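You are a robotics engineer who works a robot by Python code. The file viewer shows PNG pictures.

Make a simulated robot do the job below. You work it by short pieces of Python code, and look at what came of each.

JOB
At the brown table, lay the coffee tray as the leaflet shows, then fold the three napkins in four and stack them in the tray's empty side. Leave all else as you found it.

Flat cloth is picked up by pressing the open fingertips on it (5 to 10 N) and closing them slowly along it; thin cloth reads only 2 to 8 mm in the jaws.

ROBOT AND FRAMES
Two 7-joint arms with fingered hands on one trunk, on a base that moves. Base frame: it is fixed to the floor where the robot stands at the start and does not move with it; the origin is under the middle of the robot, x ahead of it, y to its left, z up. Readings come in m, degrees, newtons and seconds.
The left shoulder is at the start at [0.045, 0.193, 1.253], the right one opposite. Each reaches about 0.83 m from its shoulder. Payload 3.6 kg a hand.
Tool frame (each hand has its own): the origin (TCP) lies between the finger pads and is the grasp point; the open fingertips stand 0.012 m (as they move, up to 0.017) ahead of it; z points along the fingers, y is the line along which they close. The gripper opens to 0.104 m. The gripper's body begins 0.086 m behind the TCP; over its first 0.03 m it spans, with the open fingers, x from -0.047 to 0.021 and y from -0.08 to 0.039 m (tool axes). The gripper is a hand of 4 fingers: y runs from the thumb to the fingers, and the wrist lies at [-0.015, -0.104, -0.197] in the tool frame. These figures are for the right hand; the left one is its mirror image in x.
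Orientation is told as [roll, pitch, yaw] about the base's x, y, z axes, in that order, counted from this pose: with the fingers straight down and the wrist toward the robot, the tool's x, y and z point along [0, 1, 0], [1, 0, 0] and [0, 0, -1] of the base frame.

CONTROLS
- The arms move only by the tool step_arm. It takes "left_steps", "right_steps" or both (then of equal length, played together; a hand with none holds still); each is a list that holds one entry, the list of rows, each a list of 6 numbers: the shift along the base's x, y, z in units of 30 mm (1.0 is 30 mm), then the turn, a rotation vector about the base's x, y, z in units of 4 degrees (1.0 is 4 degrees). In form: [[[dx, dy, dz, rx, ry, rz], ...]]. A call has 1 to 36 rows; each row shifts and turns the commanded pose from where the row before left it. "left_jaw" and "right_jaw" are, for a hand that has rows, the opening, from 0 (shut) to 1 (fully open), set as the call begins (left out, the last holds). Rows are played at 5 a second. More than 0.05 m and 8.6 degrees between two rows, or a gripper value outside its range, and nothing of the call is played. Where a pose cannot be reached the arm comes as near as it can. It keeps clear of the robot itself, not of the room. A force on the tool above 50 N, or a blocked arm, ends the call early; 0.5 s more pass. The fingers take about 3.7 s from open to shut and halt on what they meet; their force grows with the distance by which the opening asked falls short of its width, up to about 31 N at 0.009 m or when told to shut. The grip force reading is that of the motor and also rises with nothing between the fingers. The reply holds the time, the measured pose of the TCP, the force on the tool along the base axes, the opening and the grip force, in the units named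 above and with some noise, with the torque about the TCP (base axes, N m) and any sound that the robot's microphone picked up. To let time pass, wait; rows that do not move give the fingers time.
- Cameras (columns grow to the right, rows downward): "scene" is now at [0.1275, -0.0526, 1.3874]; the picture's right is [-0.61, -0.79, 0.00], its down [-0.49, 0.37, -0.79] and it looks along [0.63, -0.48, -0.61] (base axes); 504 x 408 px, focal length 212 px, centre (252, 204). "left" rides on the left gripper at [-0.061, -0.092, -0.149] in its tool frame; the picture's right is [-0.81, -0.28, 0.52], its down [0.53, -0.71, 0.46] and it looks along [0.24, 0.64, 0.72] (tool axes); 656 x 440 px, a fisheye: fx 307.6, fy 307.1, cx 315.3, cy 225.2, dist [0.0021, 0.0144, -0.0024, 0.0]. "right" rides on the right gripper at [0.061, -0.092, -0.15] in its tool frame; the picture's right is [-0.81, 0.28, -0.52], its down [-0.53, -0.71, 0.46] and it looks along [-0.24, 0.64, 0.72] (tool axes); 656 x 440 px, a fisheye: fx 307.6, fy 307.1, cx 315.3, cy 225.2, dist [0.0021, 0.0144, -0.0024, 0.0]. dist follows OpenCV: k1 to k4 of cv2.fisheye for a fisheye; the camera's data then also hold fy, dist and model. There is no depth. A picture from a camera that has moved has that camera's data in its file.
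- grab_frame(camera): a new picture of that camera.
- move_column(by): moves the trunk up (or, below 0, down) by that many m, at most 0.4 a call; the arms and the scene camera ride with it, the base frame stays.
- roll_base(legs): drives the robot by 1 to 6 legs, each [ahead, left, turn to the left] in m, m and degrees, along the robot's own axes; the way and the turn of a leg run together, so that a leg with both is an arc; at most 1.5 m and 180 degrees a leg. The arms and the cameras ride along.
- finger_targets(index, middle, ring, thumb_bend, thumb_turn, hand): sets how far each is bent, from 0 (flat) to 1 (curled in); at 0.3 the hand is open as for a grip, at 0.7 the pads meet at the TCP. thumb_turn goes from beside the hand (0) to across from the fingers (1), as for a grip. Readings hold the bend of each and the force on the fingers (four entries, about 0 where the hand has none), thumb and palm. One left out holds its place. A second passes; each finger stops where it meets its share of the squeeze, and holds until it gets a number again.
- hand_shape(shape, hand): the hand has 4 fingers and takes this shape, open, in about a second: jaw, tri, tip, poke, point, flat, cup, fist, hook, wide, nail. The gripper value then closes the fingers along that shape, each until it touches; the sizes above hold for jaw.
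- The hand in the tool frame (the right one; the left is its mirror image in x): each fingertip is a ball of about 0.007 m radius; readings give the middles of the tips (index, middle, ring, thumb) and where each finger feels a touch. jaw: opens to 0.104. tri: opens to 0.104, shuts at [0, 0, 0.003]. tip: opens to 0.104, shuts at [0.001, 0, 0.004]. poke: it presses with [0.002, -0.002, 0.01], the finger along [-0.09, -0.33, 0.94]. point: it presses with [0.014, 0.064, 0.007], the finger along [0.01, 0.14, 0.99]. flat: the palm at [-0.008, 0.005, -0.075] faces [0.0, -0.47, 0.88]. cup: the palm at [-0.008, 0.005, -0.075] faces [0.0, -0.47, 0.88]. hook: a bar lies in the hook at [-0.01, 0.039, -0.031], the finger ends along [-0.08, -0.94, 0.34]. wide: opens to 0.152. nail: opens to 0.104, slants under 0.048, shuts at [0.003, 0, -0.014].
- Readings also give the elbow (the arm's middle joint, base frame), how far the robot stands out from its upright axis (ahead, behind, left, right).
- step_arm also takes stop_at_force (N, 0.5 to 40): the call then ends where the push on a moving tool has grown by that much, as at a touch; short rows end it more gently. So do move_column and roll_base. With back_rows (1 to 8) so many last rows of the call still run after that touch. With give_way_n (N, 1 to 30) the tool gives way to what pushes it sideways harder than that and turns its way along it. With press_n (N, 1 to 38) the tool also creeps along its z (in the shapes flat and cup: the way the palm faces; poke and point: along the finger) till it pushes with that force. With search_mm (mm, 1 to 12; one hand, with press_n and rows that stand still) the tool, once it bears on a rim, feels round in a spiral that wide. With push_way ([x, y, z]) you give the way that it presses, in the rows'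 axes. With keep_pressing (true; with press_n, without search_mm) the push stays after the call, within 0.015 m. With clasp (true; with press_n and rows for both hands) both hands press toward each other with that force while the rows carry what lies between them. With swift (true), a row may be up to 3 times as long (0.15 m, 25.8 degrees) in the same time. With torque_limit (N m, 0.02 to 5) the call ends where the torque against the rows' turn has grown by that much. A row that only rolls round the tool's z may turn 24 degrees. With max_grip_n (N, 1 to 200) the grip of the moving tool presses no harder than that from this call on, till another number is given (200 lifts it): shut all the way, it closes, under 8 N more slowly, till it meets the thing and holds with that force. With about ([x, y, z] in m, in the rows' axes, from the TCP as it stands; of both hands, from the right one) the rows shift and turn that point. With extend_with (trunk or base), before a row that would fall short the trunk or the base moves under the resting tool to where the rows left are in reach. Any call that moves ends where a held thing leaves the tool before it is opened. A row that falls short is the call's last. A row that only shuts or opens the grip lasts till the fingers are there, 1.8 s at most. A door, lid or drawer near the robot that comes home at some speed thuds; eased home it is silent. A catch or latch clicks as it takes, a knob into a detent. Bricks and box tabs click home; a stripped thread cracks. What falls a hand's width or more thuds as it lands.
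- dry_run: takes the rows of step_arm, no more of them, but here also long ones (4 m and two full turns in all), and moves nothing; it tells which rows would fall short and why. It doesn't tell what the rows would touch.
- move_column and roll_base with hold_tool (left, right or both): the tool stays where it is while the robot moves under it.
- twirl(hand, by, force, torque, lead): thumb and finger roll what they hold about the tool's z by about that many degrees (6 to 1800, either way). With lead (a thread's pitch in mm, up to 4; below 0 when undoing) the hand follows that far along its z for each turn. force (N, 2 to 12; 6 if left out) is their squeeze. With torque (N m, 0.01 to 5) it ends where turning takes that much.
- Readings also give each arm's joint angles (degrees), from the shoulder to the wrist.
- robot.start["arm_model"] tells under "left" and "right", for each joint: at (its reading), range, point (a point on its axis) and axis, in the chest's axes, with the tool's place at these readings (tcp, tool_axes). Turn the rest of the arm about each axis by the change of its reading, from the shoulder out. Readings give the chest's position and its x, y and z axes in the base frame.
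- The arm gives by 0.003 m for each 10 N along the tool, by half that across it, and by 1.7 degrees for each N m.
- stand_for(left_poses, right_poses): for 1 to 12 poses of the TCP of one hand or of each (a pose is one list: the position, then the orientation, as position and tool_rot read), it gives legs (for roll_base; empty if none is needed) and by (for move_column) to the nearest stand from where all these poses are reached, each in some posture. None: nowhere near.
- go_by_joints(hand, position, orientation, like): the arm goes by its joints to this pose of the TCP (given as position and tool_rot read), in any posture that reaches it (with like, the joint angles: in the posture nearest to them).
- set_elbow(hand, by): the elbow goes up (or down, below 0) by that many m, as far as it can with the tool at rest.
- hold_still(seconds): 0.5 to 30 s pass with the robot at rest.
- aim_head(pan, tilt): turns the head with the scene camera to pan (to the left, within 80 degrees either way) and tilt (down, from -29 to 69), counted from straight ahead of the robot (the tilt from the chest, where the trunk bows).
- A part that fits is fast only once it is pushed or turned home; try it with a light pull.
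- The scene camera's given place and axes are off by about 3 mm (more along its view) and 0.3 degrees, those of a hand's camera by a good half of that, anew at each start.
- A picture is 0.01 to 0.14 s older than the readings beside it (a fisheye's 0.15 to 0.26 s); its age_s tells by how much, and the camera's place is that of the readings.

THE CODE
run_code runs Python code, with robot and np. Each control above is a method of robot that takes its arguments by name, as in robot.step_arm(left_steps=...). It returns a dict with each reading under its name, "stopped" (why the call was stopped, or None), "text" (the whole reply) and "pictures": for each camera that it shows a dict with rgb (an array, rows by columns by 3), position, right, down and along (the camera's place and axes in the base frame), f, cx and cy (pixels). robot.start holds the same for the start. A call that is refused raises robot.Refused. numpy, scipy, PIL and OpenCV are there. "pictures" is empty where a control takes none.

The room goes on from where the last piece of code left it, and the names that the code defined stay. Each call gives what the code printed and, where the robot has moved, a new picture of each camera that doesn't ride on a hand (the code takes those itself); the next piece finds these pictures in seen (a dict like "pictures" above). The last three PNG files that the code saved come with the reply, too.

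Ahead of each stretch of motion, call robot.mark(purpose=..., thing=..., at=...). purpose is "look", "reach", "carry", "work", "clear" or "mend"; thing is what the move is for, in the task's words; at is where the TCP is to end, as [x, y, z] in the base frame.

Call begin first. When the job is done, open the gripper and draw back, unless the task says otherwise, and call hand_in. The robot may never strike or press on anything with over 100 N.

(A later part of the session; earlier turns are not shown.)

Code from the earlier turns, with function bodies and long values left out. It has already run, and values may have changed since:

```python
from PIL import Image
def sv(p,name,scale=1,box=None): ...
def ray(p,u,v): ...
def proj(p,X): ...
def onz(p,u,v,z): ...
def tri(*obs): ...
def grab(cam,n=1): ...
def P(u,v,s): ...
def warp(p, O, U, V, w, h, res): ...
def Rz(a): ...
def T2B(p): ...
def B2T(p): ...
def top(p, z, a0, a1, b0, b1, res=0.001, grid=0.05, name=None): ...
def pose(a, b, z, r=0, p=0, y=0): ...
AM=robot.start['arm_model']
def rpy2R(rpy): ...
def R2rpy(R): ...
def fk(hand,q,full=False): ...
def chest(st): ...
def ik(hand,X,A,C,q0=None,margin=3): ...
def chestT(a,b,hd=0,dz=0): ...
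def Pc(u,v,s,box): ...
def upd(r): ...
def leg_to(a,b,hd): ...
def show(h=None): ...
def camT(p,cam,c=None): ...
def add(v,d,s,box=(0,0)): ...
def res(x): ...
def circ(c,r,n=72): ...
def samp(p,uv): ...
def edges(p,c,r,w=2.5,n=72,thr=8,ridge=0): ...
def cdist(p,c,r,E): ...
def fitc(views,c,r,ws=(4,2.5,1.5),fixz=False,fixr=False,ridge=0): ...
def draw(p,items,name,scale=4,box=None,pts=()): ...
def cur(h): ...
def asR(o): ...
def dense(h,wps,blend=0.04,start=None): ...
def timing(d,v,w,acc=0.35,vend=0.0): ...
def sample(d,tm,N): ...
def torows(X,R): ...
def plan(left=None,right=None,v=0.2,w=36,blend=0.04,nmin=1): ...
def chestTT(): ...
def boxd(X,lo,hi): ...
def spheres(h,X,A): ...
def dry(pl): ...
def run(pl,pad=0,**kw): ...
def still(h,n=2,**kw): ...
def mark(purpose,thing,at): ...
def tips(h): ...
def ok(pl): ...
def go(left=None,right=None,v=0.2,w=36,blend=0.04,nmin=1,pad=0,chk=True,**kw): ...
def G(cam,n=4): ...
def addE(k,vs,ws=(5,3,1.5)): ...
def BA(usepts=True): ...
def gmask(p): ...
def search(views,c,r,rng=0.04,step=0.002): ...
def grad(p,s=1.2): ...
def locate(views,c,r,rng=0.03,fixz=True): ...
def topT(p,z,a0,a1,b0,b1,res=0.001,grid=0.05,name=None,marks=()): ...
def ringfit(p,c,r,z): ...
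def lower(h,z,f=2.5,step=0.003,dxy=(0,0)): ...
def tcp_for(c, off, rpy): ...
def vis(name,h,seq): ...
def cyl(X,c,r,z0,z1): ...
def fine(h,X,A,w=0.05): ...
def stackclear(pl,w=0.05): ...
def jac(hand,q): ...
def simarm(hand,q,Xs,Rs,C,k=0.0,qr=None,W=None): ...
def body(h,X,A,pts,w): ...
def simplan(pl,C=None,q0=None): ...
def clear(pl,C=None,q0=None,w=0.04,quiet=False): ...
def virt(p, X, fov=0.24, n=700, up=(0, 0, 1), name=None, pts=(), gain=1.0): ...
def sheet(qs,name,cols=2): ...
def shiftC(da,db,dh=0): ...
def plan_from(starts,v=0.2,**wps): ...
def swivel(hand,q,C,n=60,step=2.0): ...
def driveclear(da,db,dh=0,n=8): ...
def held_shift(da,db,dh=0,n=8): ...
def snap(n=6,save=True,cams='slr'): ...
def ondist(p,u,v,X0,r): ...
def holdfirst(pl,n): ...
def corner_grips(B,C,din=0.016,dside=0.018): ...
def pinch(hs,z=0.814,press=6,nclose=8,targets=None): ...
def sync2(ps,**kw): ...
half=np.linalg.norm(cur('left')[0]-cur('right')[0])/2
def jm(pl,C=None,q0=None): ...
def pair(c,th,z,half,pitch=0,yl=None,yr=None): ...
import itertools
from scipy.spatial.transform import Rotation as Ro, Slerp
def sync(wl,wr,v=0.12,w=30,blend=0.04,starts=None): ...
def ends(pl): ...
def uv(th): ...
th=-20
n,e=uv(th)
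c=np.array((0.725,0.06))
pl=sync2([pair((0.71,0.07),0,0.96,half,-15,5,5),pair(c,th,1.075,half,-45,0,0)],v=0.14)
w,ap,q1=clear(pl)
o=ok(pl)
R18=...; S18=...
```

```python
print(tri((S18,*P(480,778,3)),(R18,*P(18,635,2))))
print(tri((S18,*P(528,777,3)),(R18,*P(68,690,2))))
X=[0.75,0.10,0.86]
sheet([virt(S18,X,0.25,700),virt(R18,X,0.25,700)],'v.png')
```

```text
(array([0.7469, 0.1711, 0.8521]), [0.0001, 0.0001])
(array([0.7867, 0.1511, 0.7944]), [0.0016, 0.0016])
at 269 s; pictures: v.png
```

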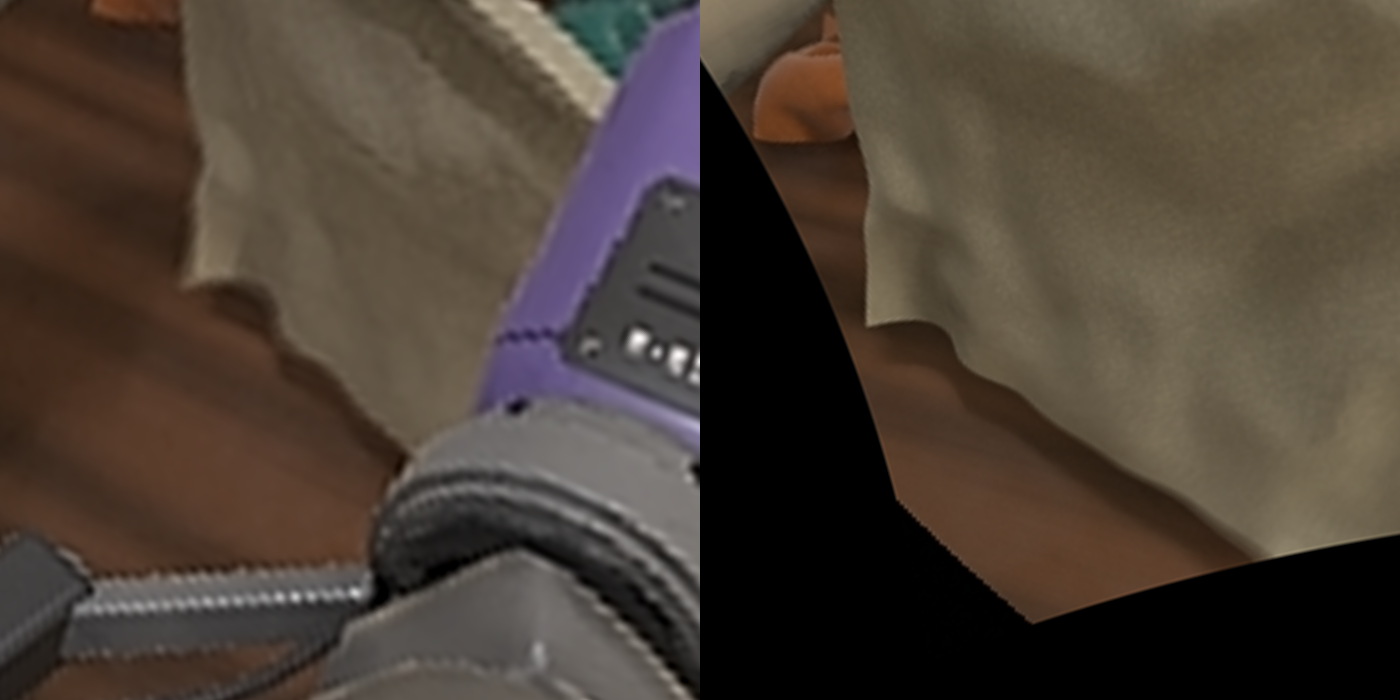

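```python
ps=[pair(c-n*0.012,th,1.035,half,-38,0,0),pair(c-n*0.145,th,0.905,half,-8,-5,-5),pair(c-n*0.125,th,0.88,half,-3,-5,-5),pair(c-n*0.07,th,0.855,half,0,-8,-8)]
pl=sync2(ps,v=0.11,blend=0.02)
w,ap,q1=clear(pl); o=ok(pl); print(w,ap,o,jm(pl))
if w>0.015 and ap>0.02 and o and min(jm(pl).values())>3:
    mark('work','beige napkin',(*(c-n*0.03-e*half),0.82))
    run(pl,pad=2); show()
    S19,L19,R19=snap()
```

```text
left 17 rows; near: {'lwall': (0.021, 13, 'fore')} jmargin 9 (j4 row 6) end el [0.32 0.29 1.01] q [ 15.  39.  -4. 114.  33. -66.  11.]
right 17 rows; near: {} jmargin 5 (j6 row 11) end el [ 0.4  -0.27  0.96] q [  34.   -0.  -61.  108.  -22. -101.   63.]
arms apart 0.041 (17, 'hand', 'hand')
0.021 0.040626867114394394 True {'left': 9.0, 'right': 5.0}
['left_mean force: [0.04, -0.22, -0.16]', 'right_mean force: [0.24, 0.0, 0.07]', "left joints allow a turn about the tool's z of: [200.0, -60.0]", "right joints allow a turn about the tool's z of: [30.0, -260.0]"]
left T [0.6968 0.187  0.8545] [-0.1  0.3 -8.2] w 0.0 gf 20.2 F [-0.1 -0.4 -0.3] ff [0.0, 0.0, 0.0, 0.0, 0.0, 0.0] el [0.319 0.287 1.01 ] q [15.6, 38.9, -3.7, 113.7, 33.5, -66.7, 10.3]
right T [ 0.6218 -0.0198  0.8542] [ 0.2  0.  -7.8] w 0.0 gf 20.5 F [0.1 0.2 0. ] ff [0.0, 0.0, 0.0, 0.0, 0.0, 0.0] el [ 0.413 -0.276  0.961] q [36.9, 1.6, -63.5, 107.9, -18.4, -101.5, 66.2]
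base [ 0.2588 -0.1043] -0.1 chest [ 0.2847 -0.1004  1.2612] t 273.2 stop None
at 273 s; pictures: scene, s.png, l.png, r.png
```

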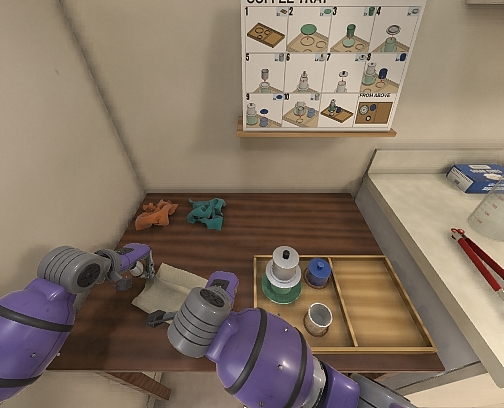

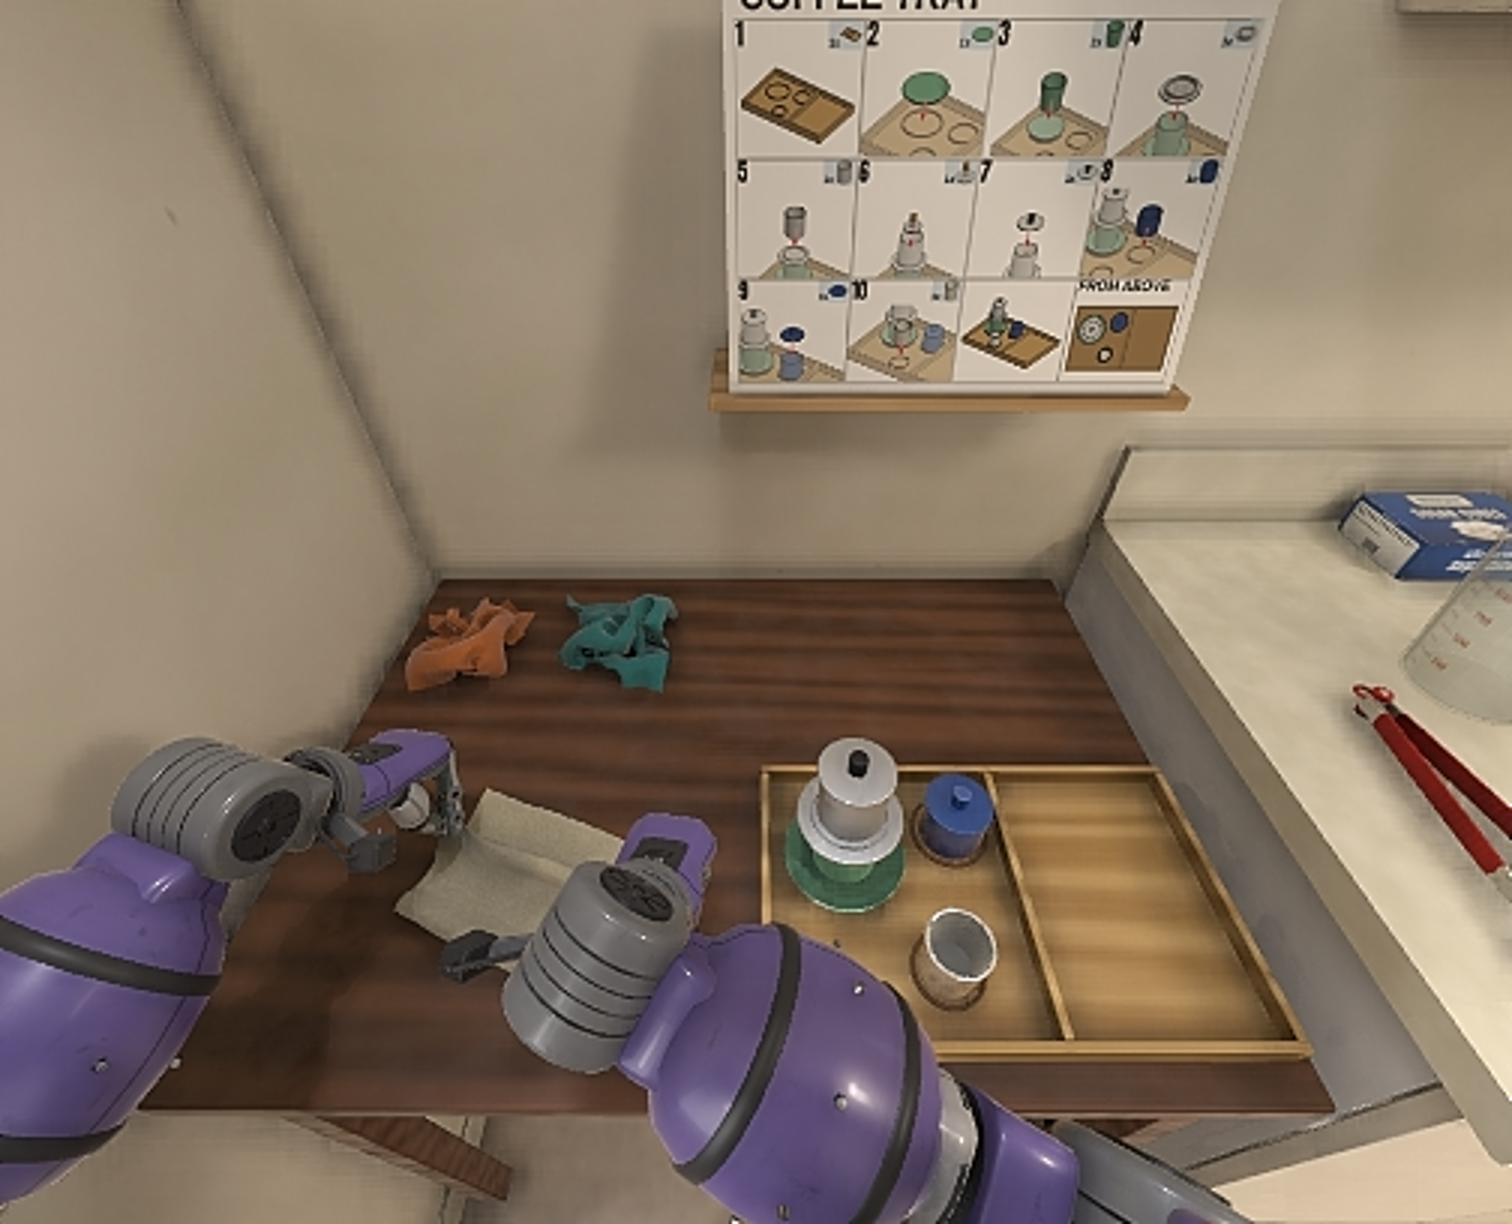

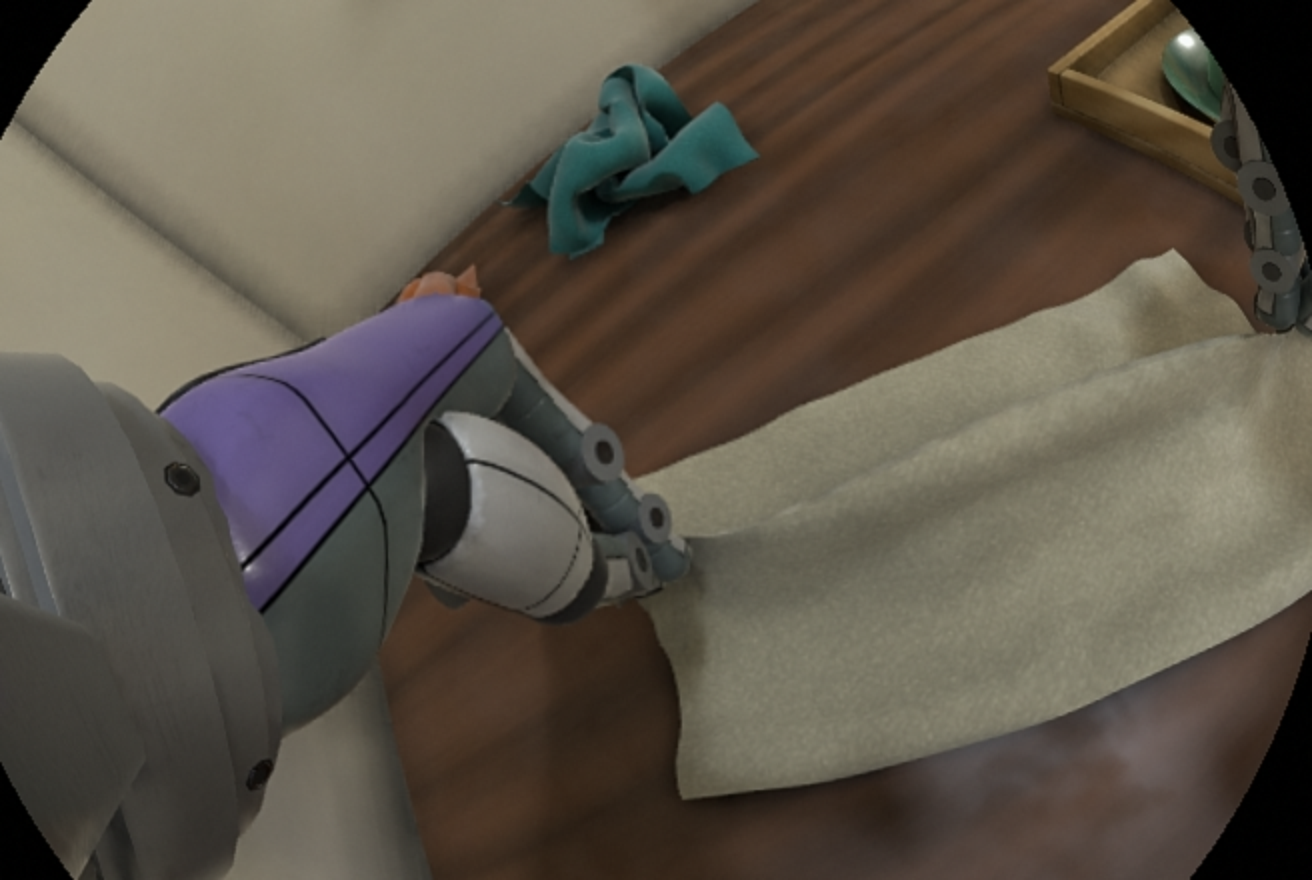

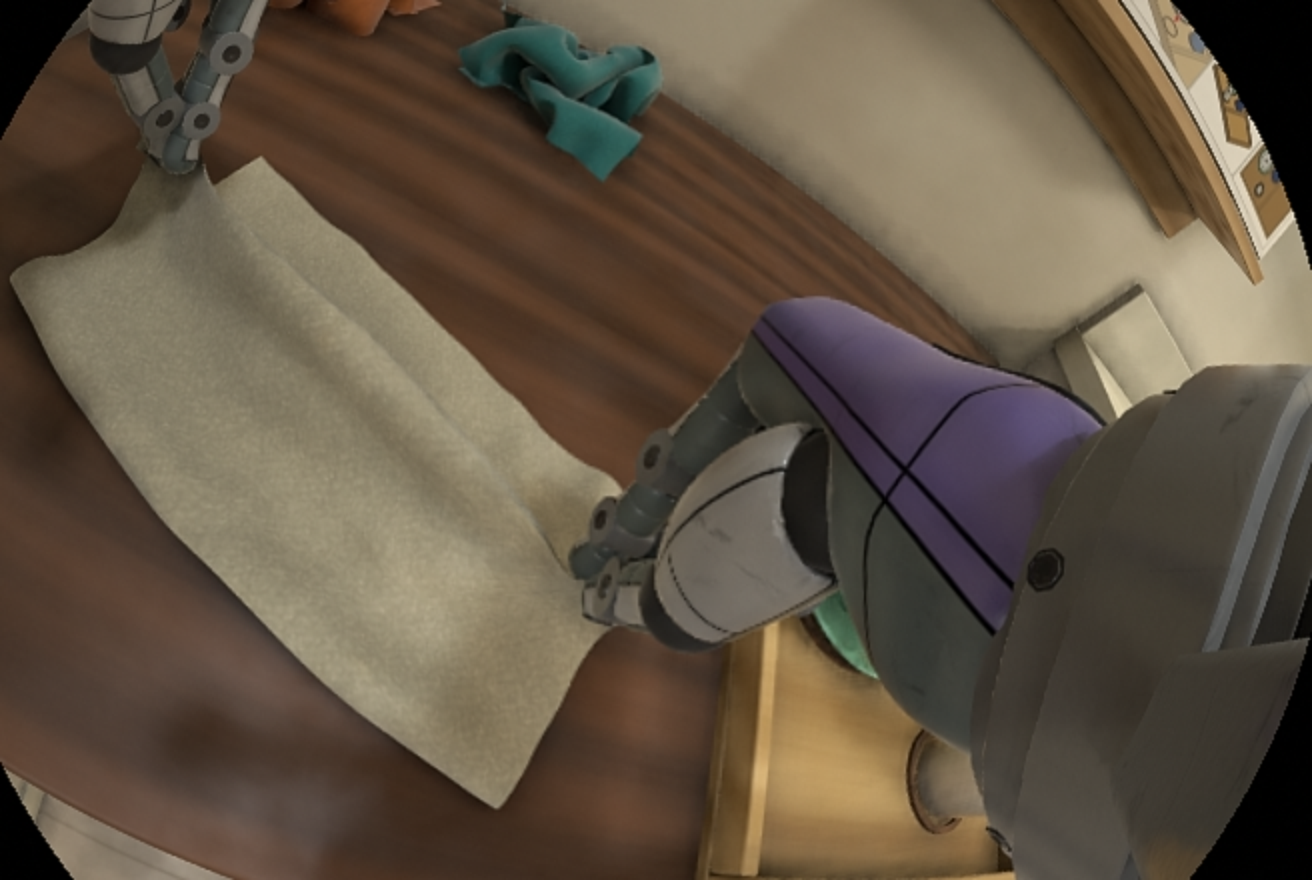

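```python
FL=onz(R19,*P(262,156,2),0.803); print(FL,onz(S19,*P(487,790,3),0.803))
FR=onz(L19,*P(1173,248,2),0.803); print(FR)
NL=onz(L19,*P(682,799,2),0.807); NR=onz(R19,*P(498,808,2),0.807); print(NL,onz(R19,*P(10,275,2),0.807),NR)
e2=(FL-FR)[:2]; print(np.linalg.norm(e2)); e2/=np.linalg.norm(e2); n2=np.array([e2[1],-e2[0]]); print(np.degrees(np.arctan2(n2[1],n2[0])))
for k,X in (('NL',NL),('NR',NR),('l',cur('left')[0]),('r',cur('right')[0])): print(k,((X-FR)[:2]@n2).round(4),((X-FR)[:2]@e2).round(4))
sheet([topT(p,0.803,0.50,0.82,-0.10,0.26,res=0.0006,grid=0.05) for p in (L19,R19)],'v.png')
```

```text
[0.7682 0.1854 0.803 ] [0.7647 0.184  0.803 ]
[ 0.6799 -0.0551  0.803 ]
[0.6397 0.2258 0.807 ] [0.6426 0.2314 0.807 ] [ 0.5466 -0.0172  0.807 ]
0.256213969630714
-20.162616975487115
NL -0.1345 0.2498
NR -0.1382 -0.0104
l -0.0675 0.2331
r -0.0667 0.0131
at 273 s; pictures: v.png
```

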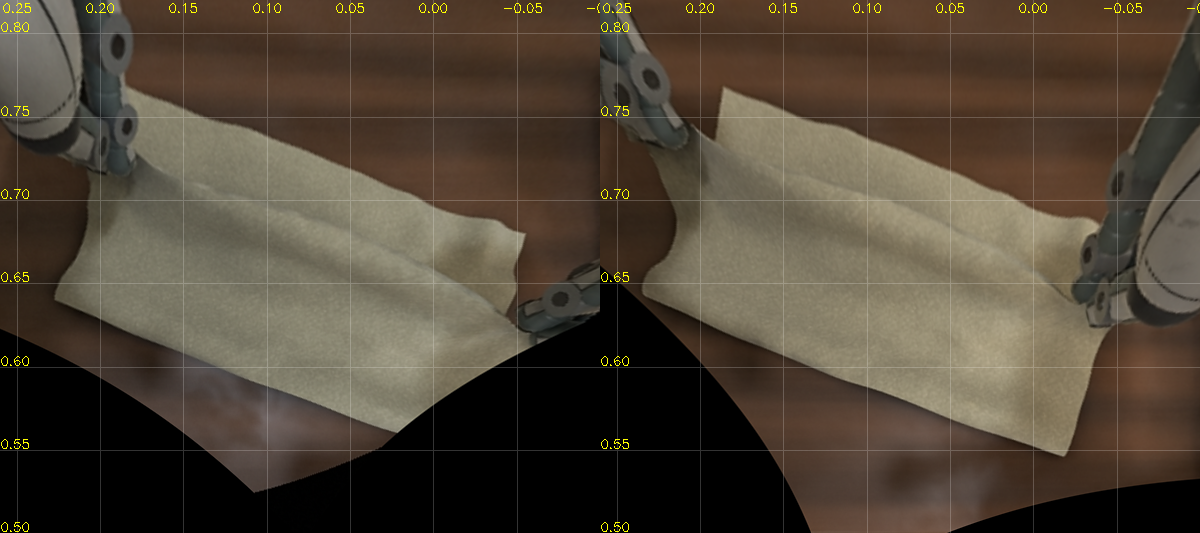

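```python
c2=FR[:2]+e2*0.127-n2*0.028
ps=[pair(c2-n2*0.012,-20.2,0.838,half,4,-12,-12),pair(c2,-20.2,0.821,half,8,-14,-14)]
pl=sync2(ps,v=0.06,blend=0.02)
w,ap,q1=clear(pl); o=ok(pl); print(w,ap,o,jm(pl))
if w>0.015 and ap>0.02 and o and min(jm(pl).values())>3:
    run(pl,pad=1); show()
    S20,L20,R20=snap(cams='lr')
    sheet([topT(p,0.804,0.50,0.82,-0.10,0.26,res=0.0006,grid=0.05) for p in (L20,R20)],'v.png')
```

```text
left 6 rows; near: {'lwall': (0.033, 0, 'fore')} jmargin 30 (j4 row 0) end el [0.38 0.27 1.01] q [ 30.  36. -14.  97.  37. -70.   2.]
right 6 rows; near: {'tray': (0.019, 6, 'fing')} jmargin 14 (j6 row 0) end el [ 0.43 -0.26  0.97] q [ 39.  -1. -55.  96. -11. -98.  67.]
arms apart 0.036 (6, 'hand', 'hand')
0.019 0.03576957615924008 True {'left': 30.0, 'right': 14.0}
["left joints allow a turn about the tool's z of: [110.0, -60.0]", "right joints allow a turn about the tool's z of: [40.0, -180.0]"]
left T [0.7354 0.1776 0.8214] [  0.1   7.8 -13.7] w 0.0 gf 20.0 F [0.1 0.1 0.3] ff [0.0, 0.1, 0.0, 0.0, 0.0, 0.0] el [0.382 0.27  1.009] q [30.2, 36.0, -13.6, 97.3, 36.9, -69.8, 1.9]
right T [ 0.6588 -0.0288  0.8213] [ -0.3   7.6 -14.1] w 0.0 gf 19.7 F [ 0.3 -0.1  0.5] ff [0.0, 0.0, 0.0, 0.0, 0.1, 0.1] el [ 0.426 -0.261  0.968] q [39.1, -1.6, -55.1, 95.6, -11.9, -97.8, 66.2]
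base [ 0.2588 -0.1043] -0.1 chest [ 0.2847 -0.1004  1.2612] t 275.0 stop None
at 275 s; pictures: scene, l.png, r.png, v.png
```

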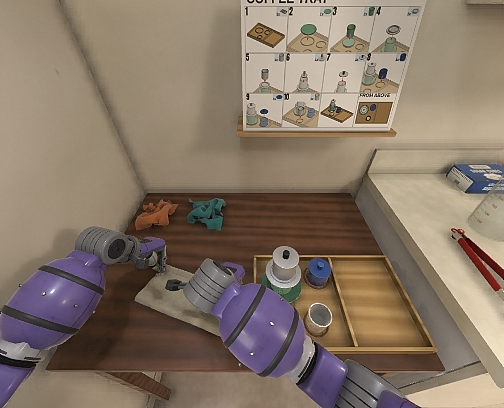

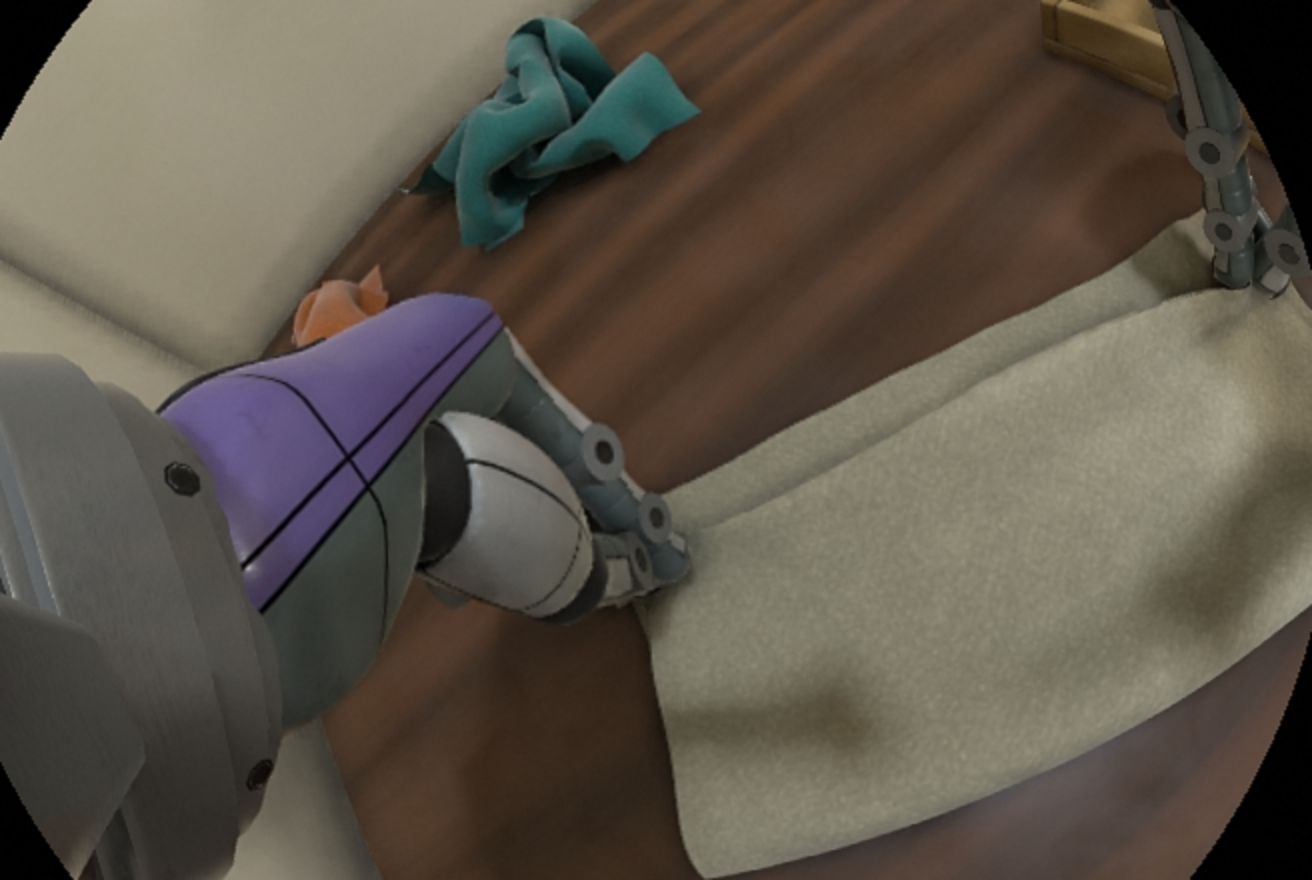

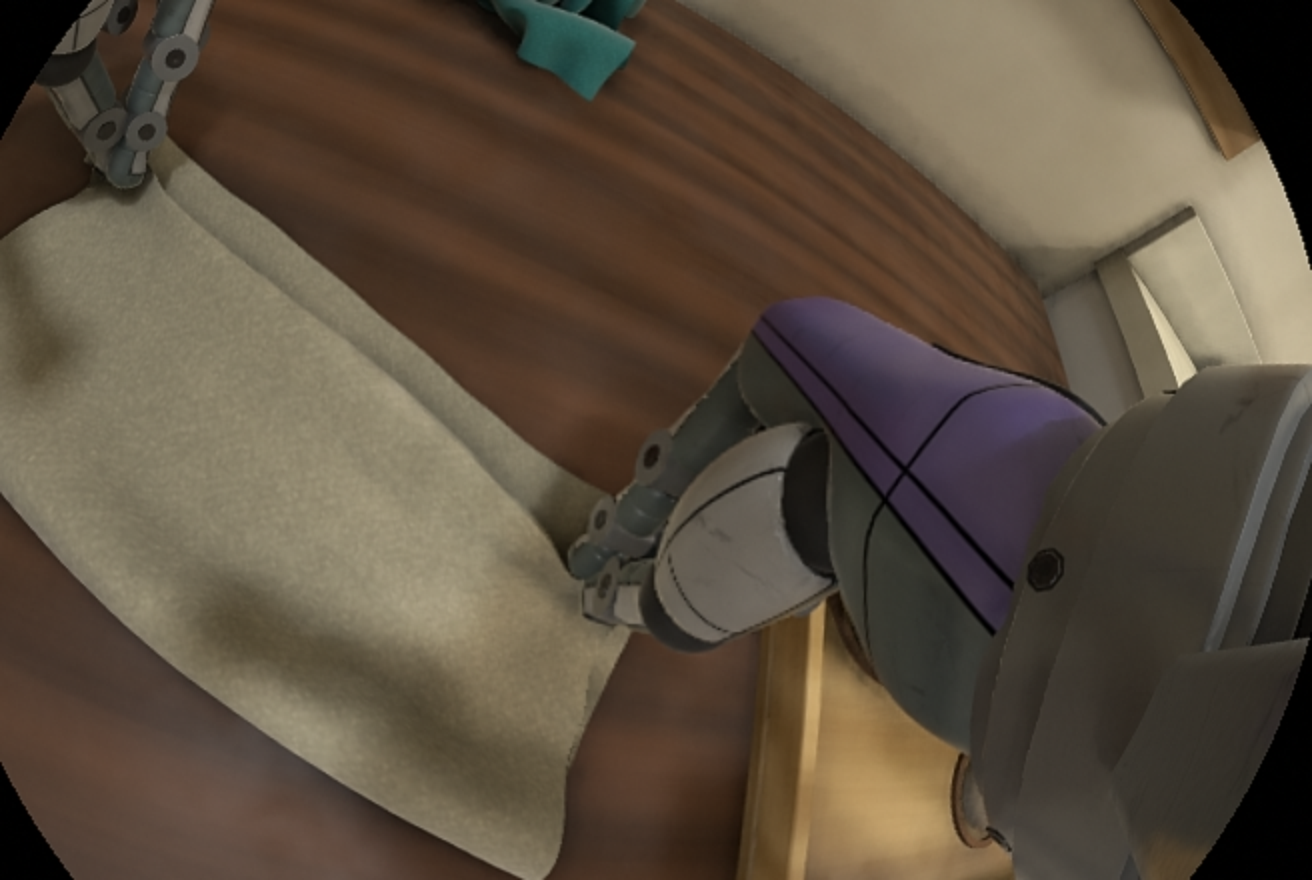

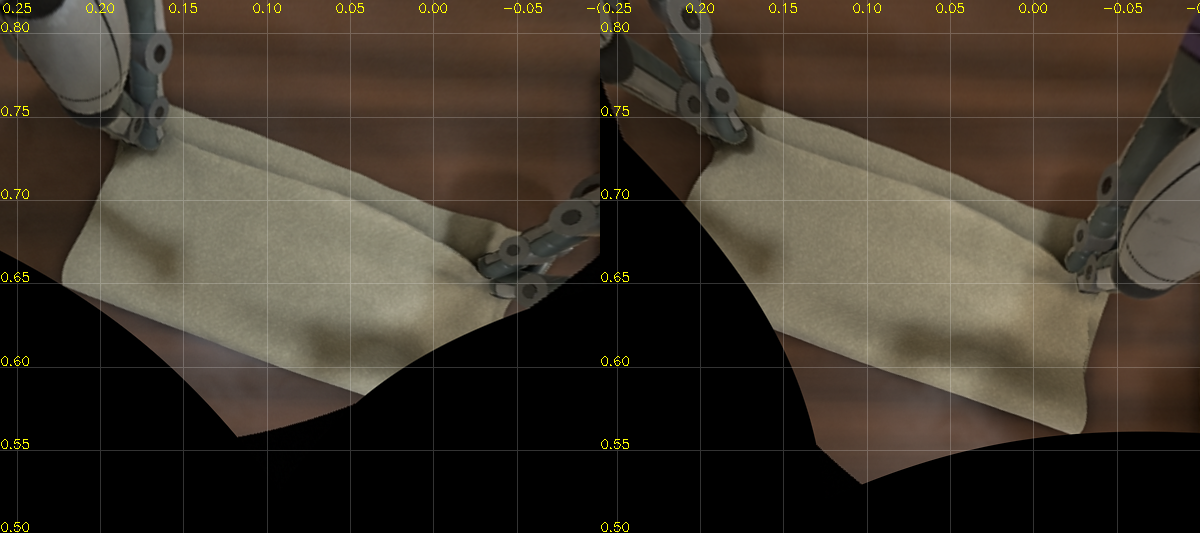

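```python
c3=c2+n2*0.014
pl=sync2([pair(c3,-20.2,0.820,half,8,-14,-14)],v=0.04); run(pl)
m=FR[:2]+e2*0.128-n2*0.061; gE=m+e2*(0.128-0.016); print(gE)
l,r=cur('left')[0],cur('right')[0]
pl=sync([(l+[0.004,0,0.045],None),((0.66,0.21,0.885),(0,0,0)),((0.54,0.215,0.85),(0,0,12)),((0.53,0.215,0.845),(0,0,14))],
        [(r+[0.004,0,0.045],None),((0.665,0.0,0.885),(0,0,5)),((0.685,0.11,0.88),(0,0,45)),((*gE,0.85),(0,0,66))],v=0.15,w=40)
pl=holdfirst(pl,4)
w,ap,q1=clear(pl); o=ok(pl); print(w,ap,o,jm(pl))
```

```text
["left joints allow a turn about the tool's z of: [100.0, -60.0]", "right joints allow a turn about the tool's z of: [50.0, -170.0]"]
[0.7053 0.1913]
left 19 rows; near: {'lwall': (0.02, 10, 'fore')} jmargin 6 (j4 row 19) end el [0.14 0.25 1.04] q [-24.  28.  16. 138.  14. -63.  28.]
right 19 rows; near: {'tray': (0.014, 0, 'fing')} jmargin 1 (j2 row 19) end el [ 0.52 -0.15  1.08] q [ 67. -22. -65.  47.  39. -52.  -7.]
arms apart 0.024 (12, 'hand', 'hand')
0.014 0.024037299019282126 True {'left': 6.0, 'right': 1.0}
at 276 s; pictures: scene
```

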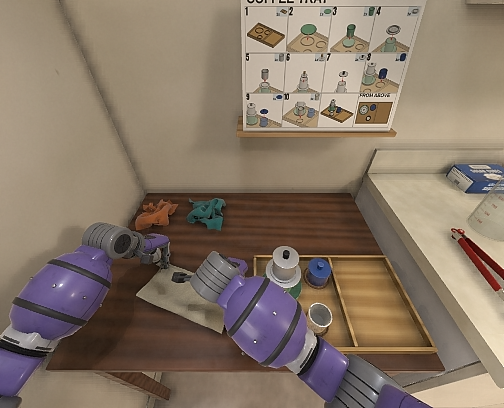

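```python
def cat(p1,p2):
    return {h:(np.r_[p1[h][0],p2[h][0][1:]],Ro.concatenate([p1[h][1],p2[h][1][1:]])) for h in p1}
E=ends(pl); p2=sync([(E['left'][0],None)],[((*gE,0.807),None)],starts=E,v=0.05)
o=ok(cat(pl,p2)); print(o)
if o:
    mark('reach','beige napkin',(*gE,0.812))
    run(pl,pad=2,left_jaw=0.26,right_jaw=0.30); show()
    S21,L21,R21=snap(cams='sr')
    sheet([topT(p,0.805,0.50,0.82,-0.10,0.26,res=0.0006,grid=0.05,marks=[gE]) for p in (L21,R21)],'v.png')
```

```text
True
['left_mean force: [0.46, -0.21, 0.12]', 'right_mean force: [0.37, -0.12, 0.01]', "left joints allow a turn about the tool's z of: [210.0, -50.0]", "right joints allow a turn about the tool's z of: [30.0, -10.0]"]
left T [0.53   0.2155 0.8454] [-0.1  0.  14.1] w 0.0273 gf 0.0 F [ 0.6 -0.1  0.2] ff [0.0, 0.0, 0.0, 0.0, 0.1, 0.1] el [0.138 0.242 1.035] q [-24.0, 27.2, 15.9, 138.2, 14.7, -62.9, 27.5]
right T [0.705  0.1914 0.8505] [ 0.1  0.2 65.8] w 0.0322 gf 0.1 F [ 0.1 -0.1  0. ] ff [0.0, 0.0, 0.1, 0.0, 0.0, 0.0] el [ 0.548 -0.161  1.111] q [78.1, -19.5, -86.7, 46.9, 57.5, -43.5, 3.4]
base [ 0.2589 -0.1044] -0.1 chest [ 0.2845 -0.1005  1.2617] t 281.4 stop None
at 281 s; pictures: scene, s.png, r.png, v.png
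```

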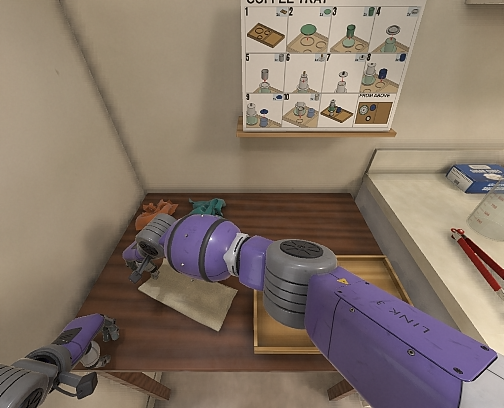

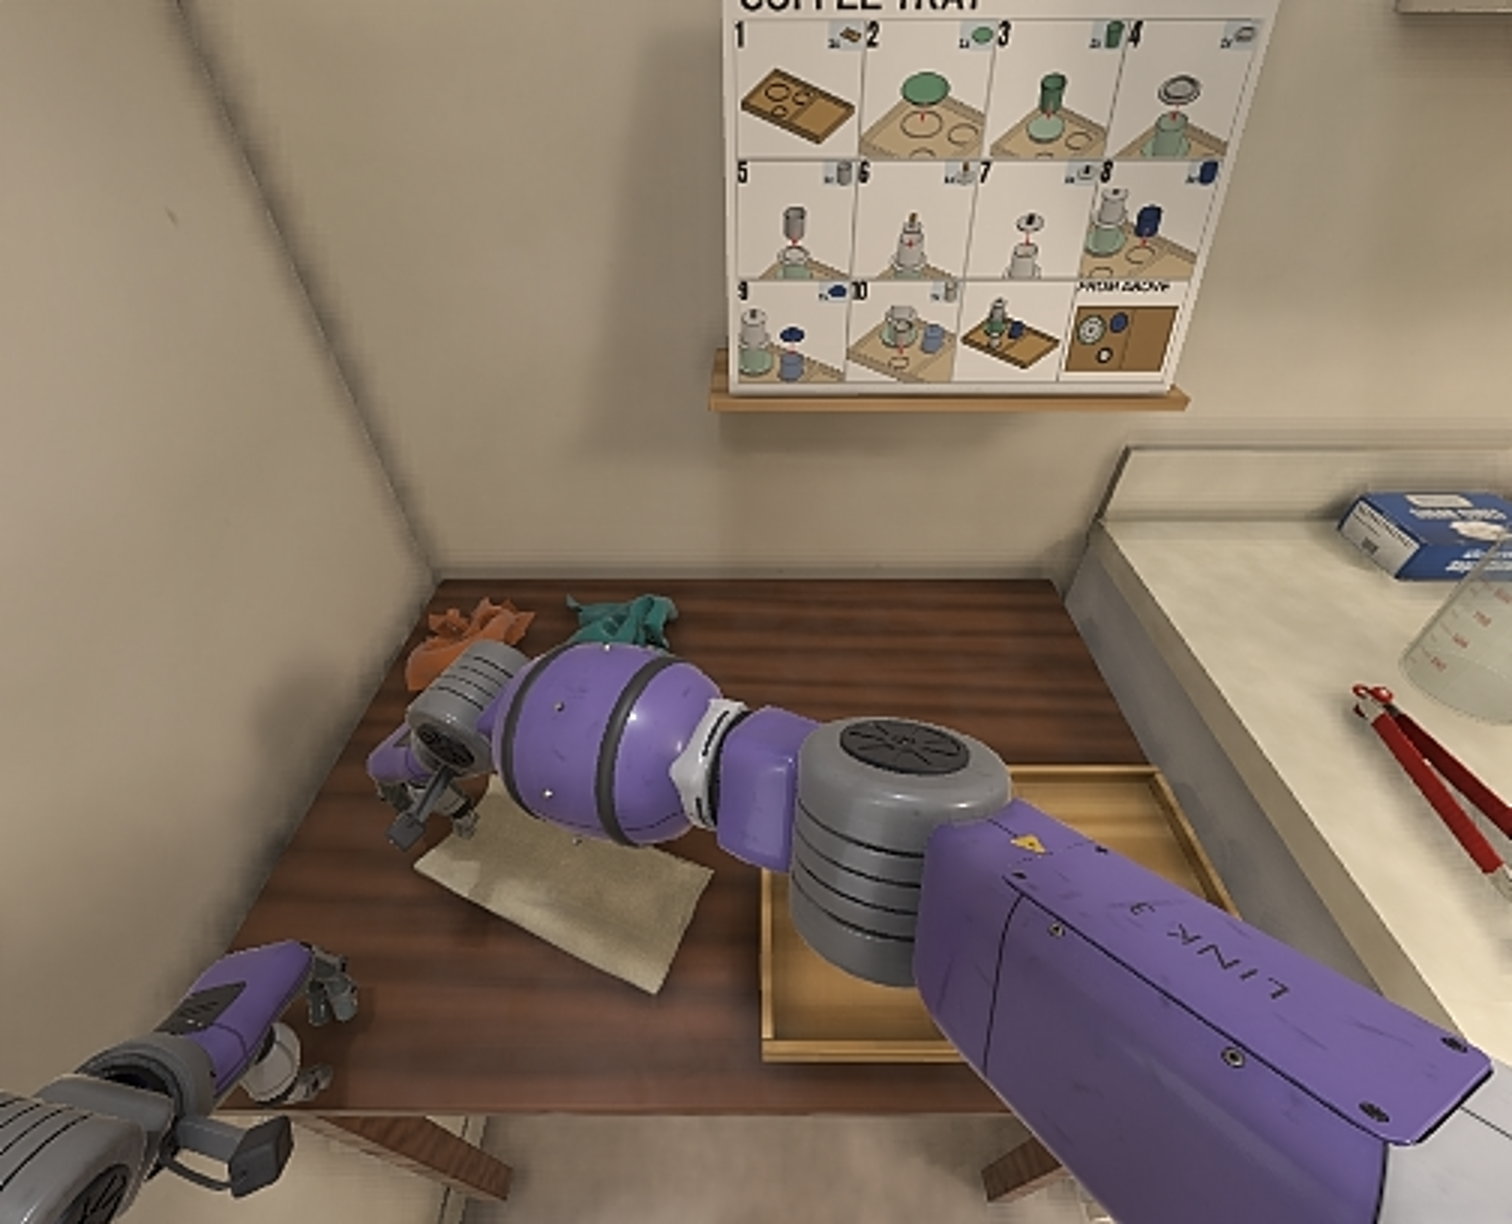

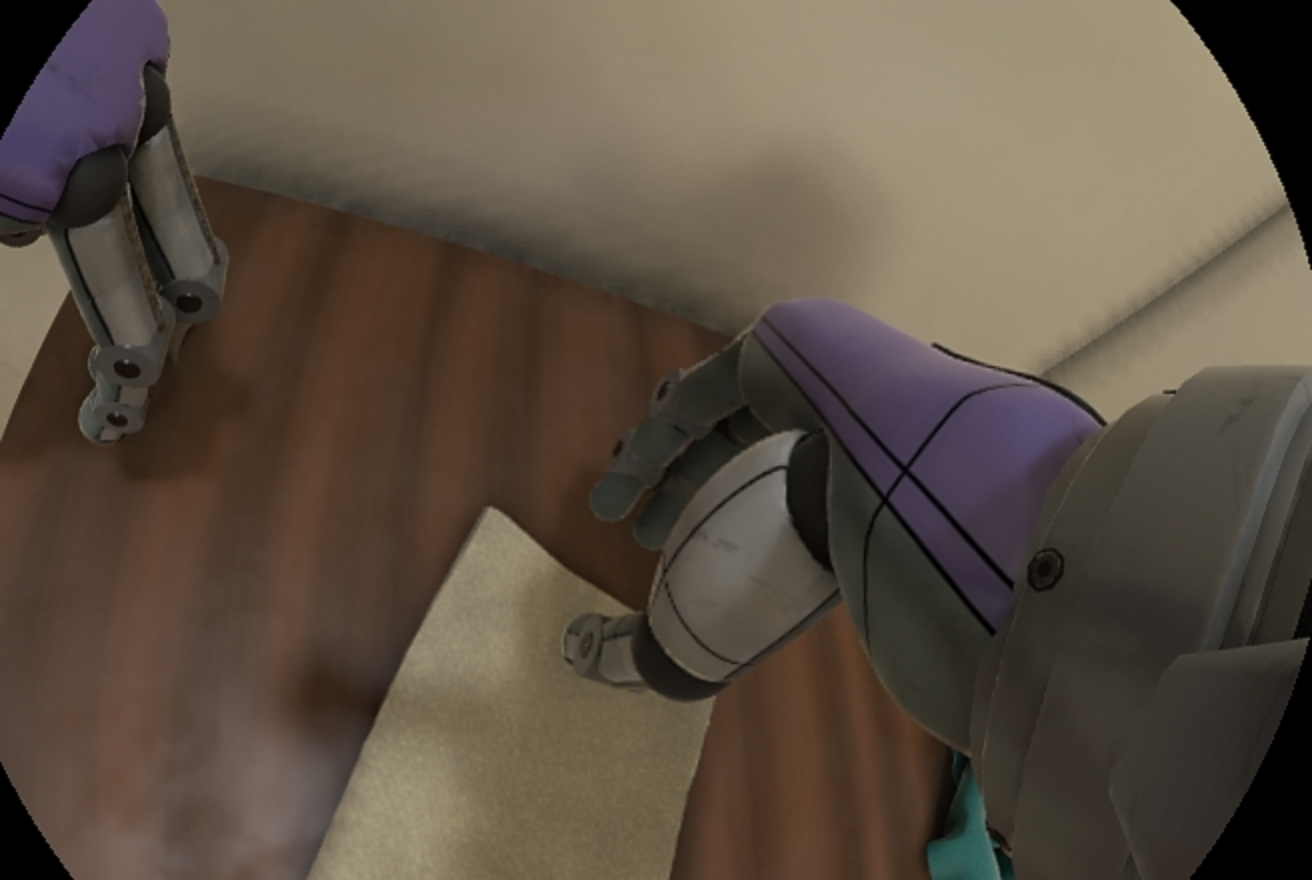

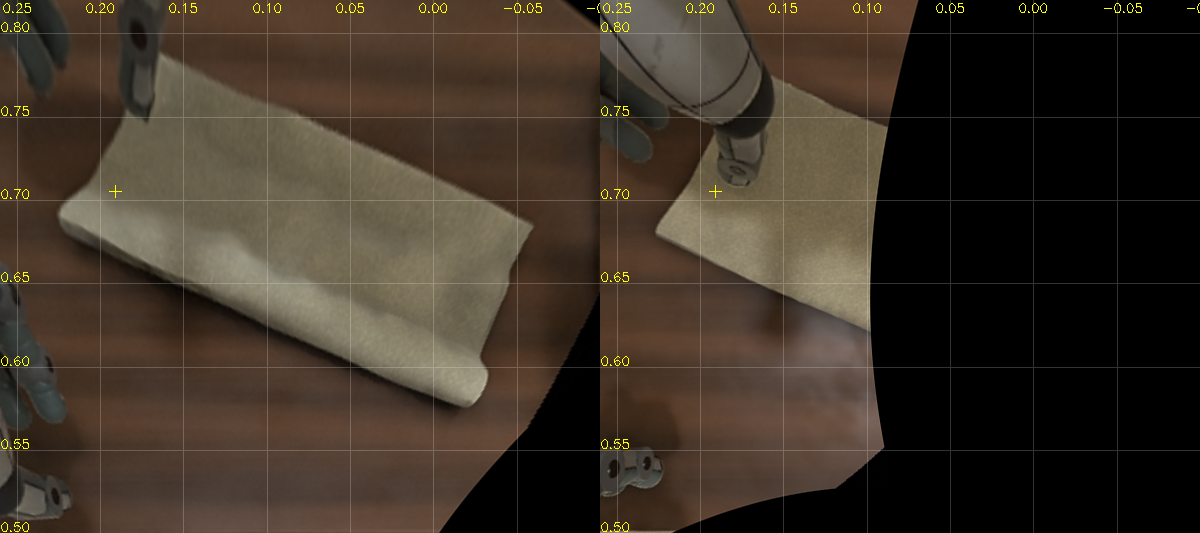

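```python
def enh(im,lo=60,hi=190): return np.clip((im.astype(float)-lo)*255/(hi-lo),0,255).astype(np.uint8)
S21,L21,R21=snap(n=12,save=False)
sheet([enh(topT(p,0.805,0.53,0.82,-0.09,0.26,res=0.0005,grid=0.05),40,190) for p in (L21,S21,R21)],'v.png',2)
Image.fromarray(L21['rgb']).resize((1312,880),Image.BICUBIC).save('l.png')
```

```text
at 281 s; pictures: v.png, l.png
```

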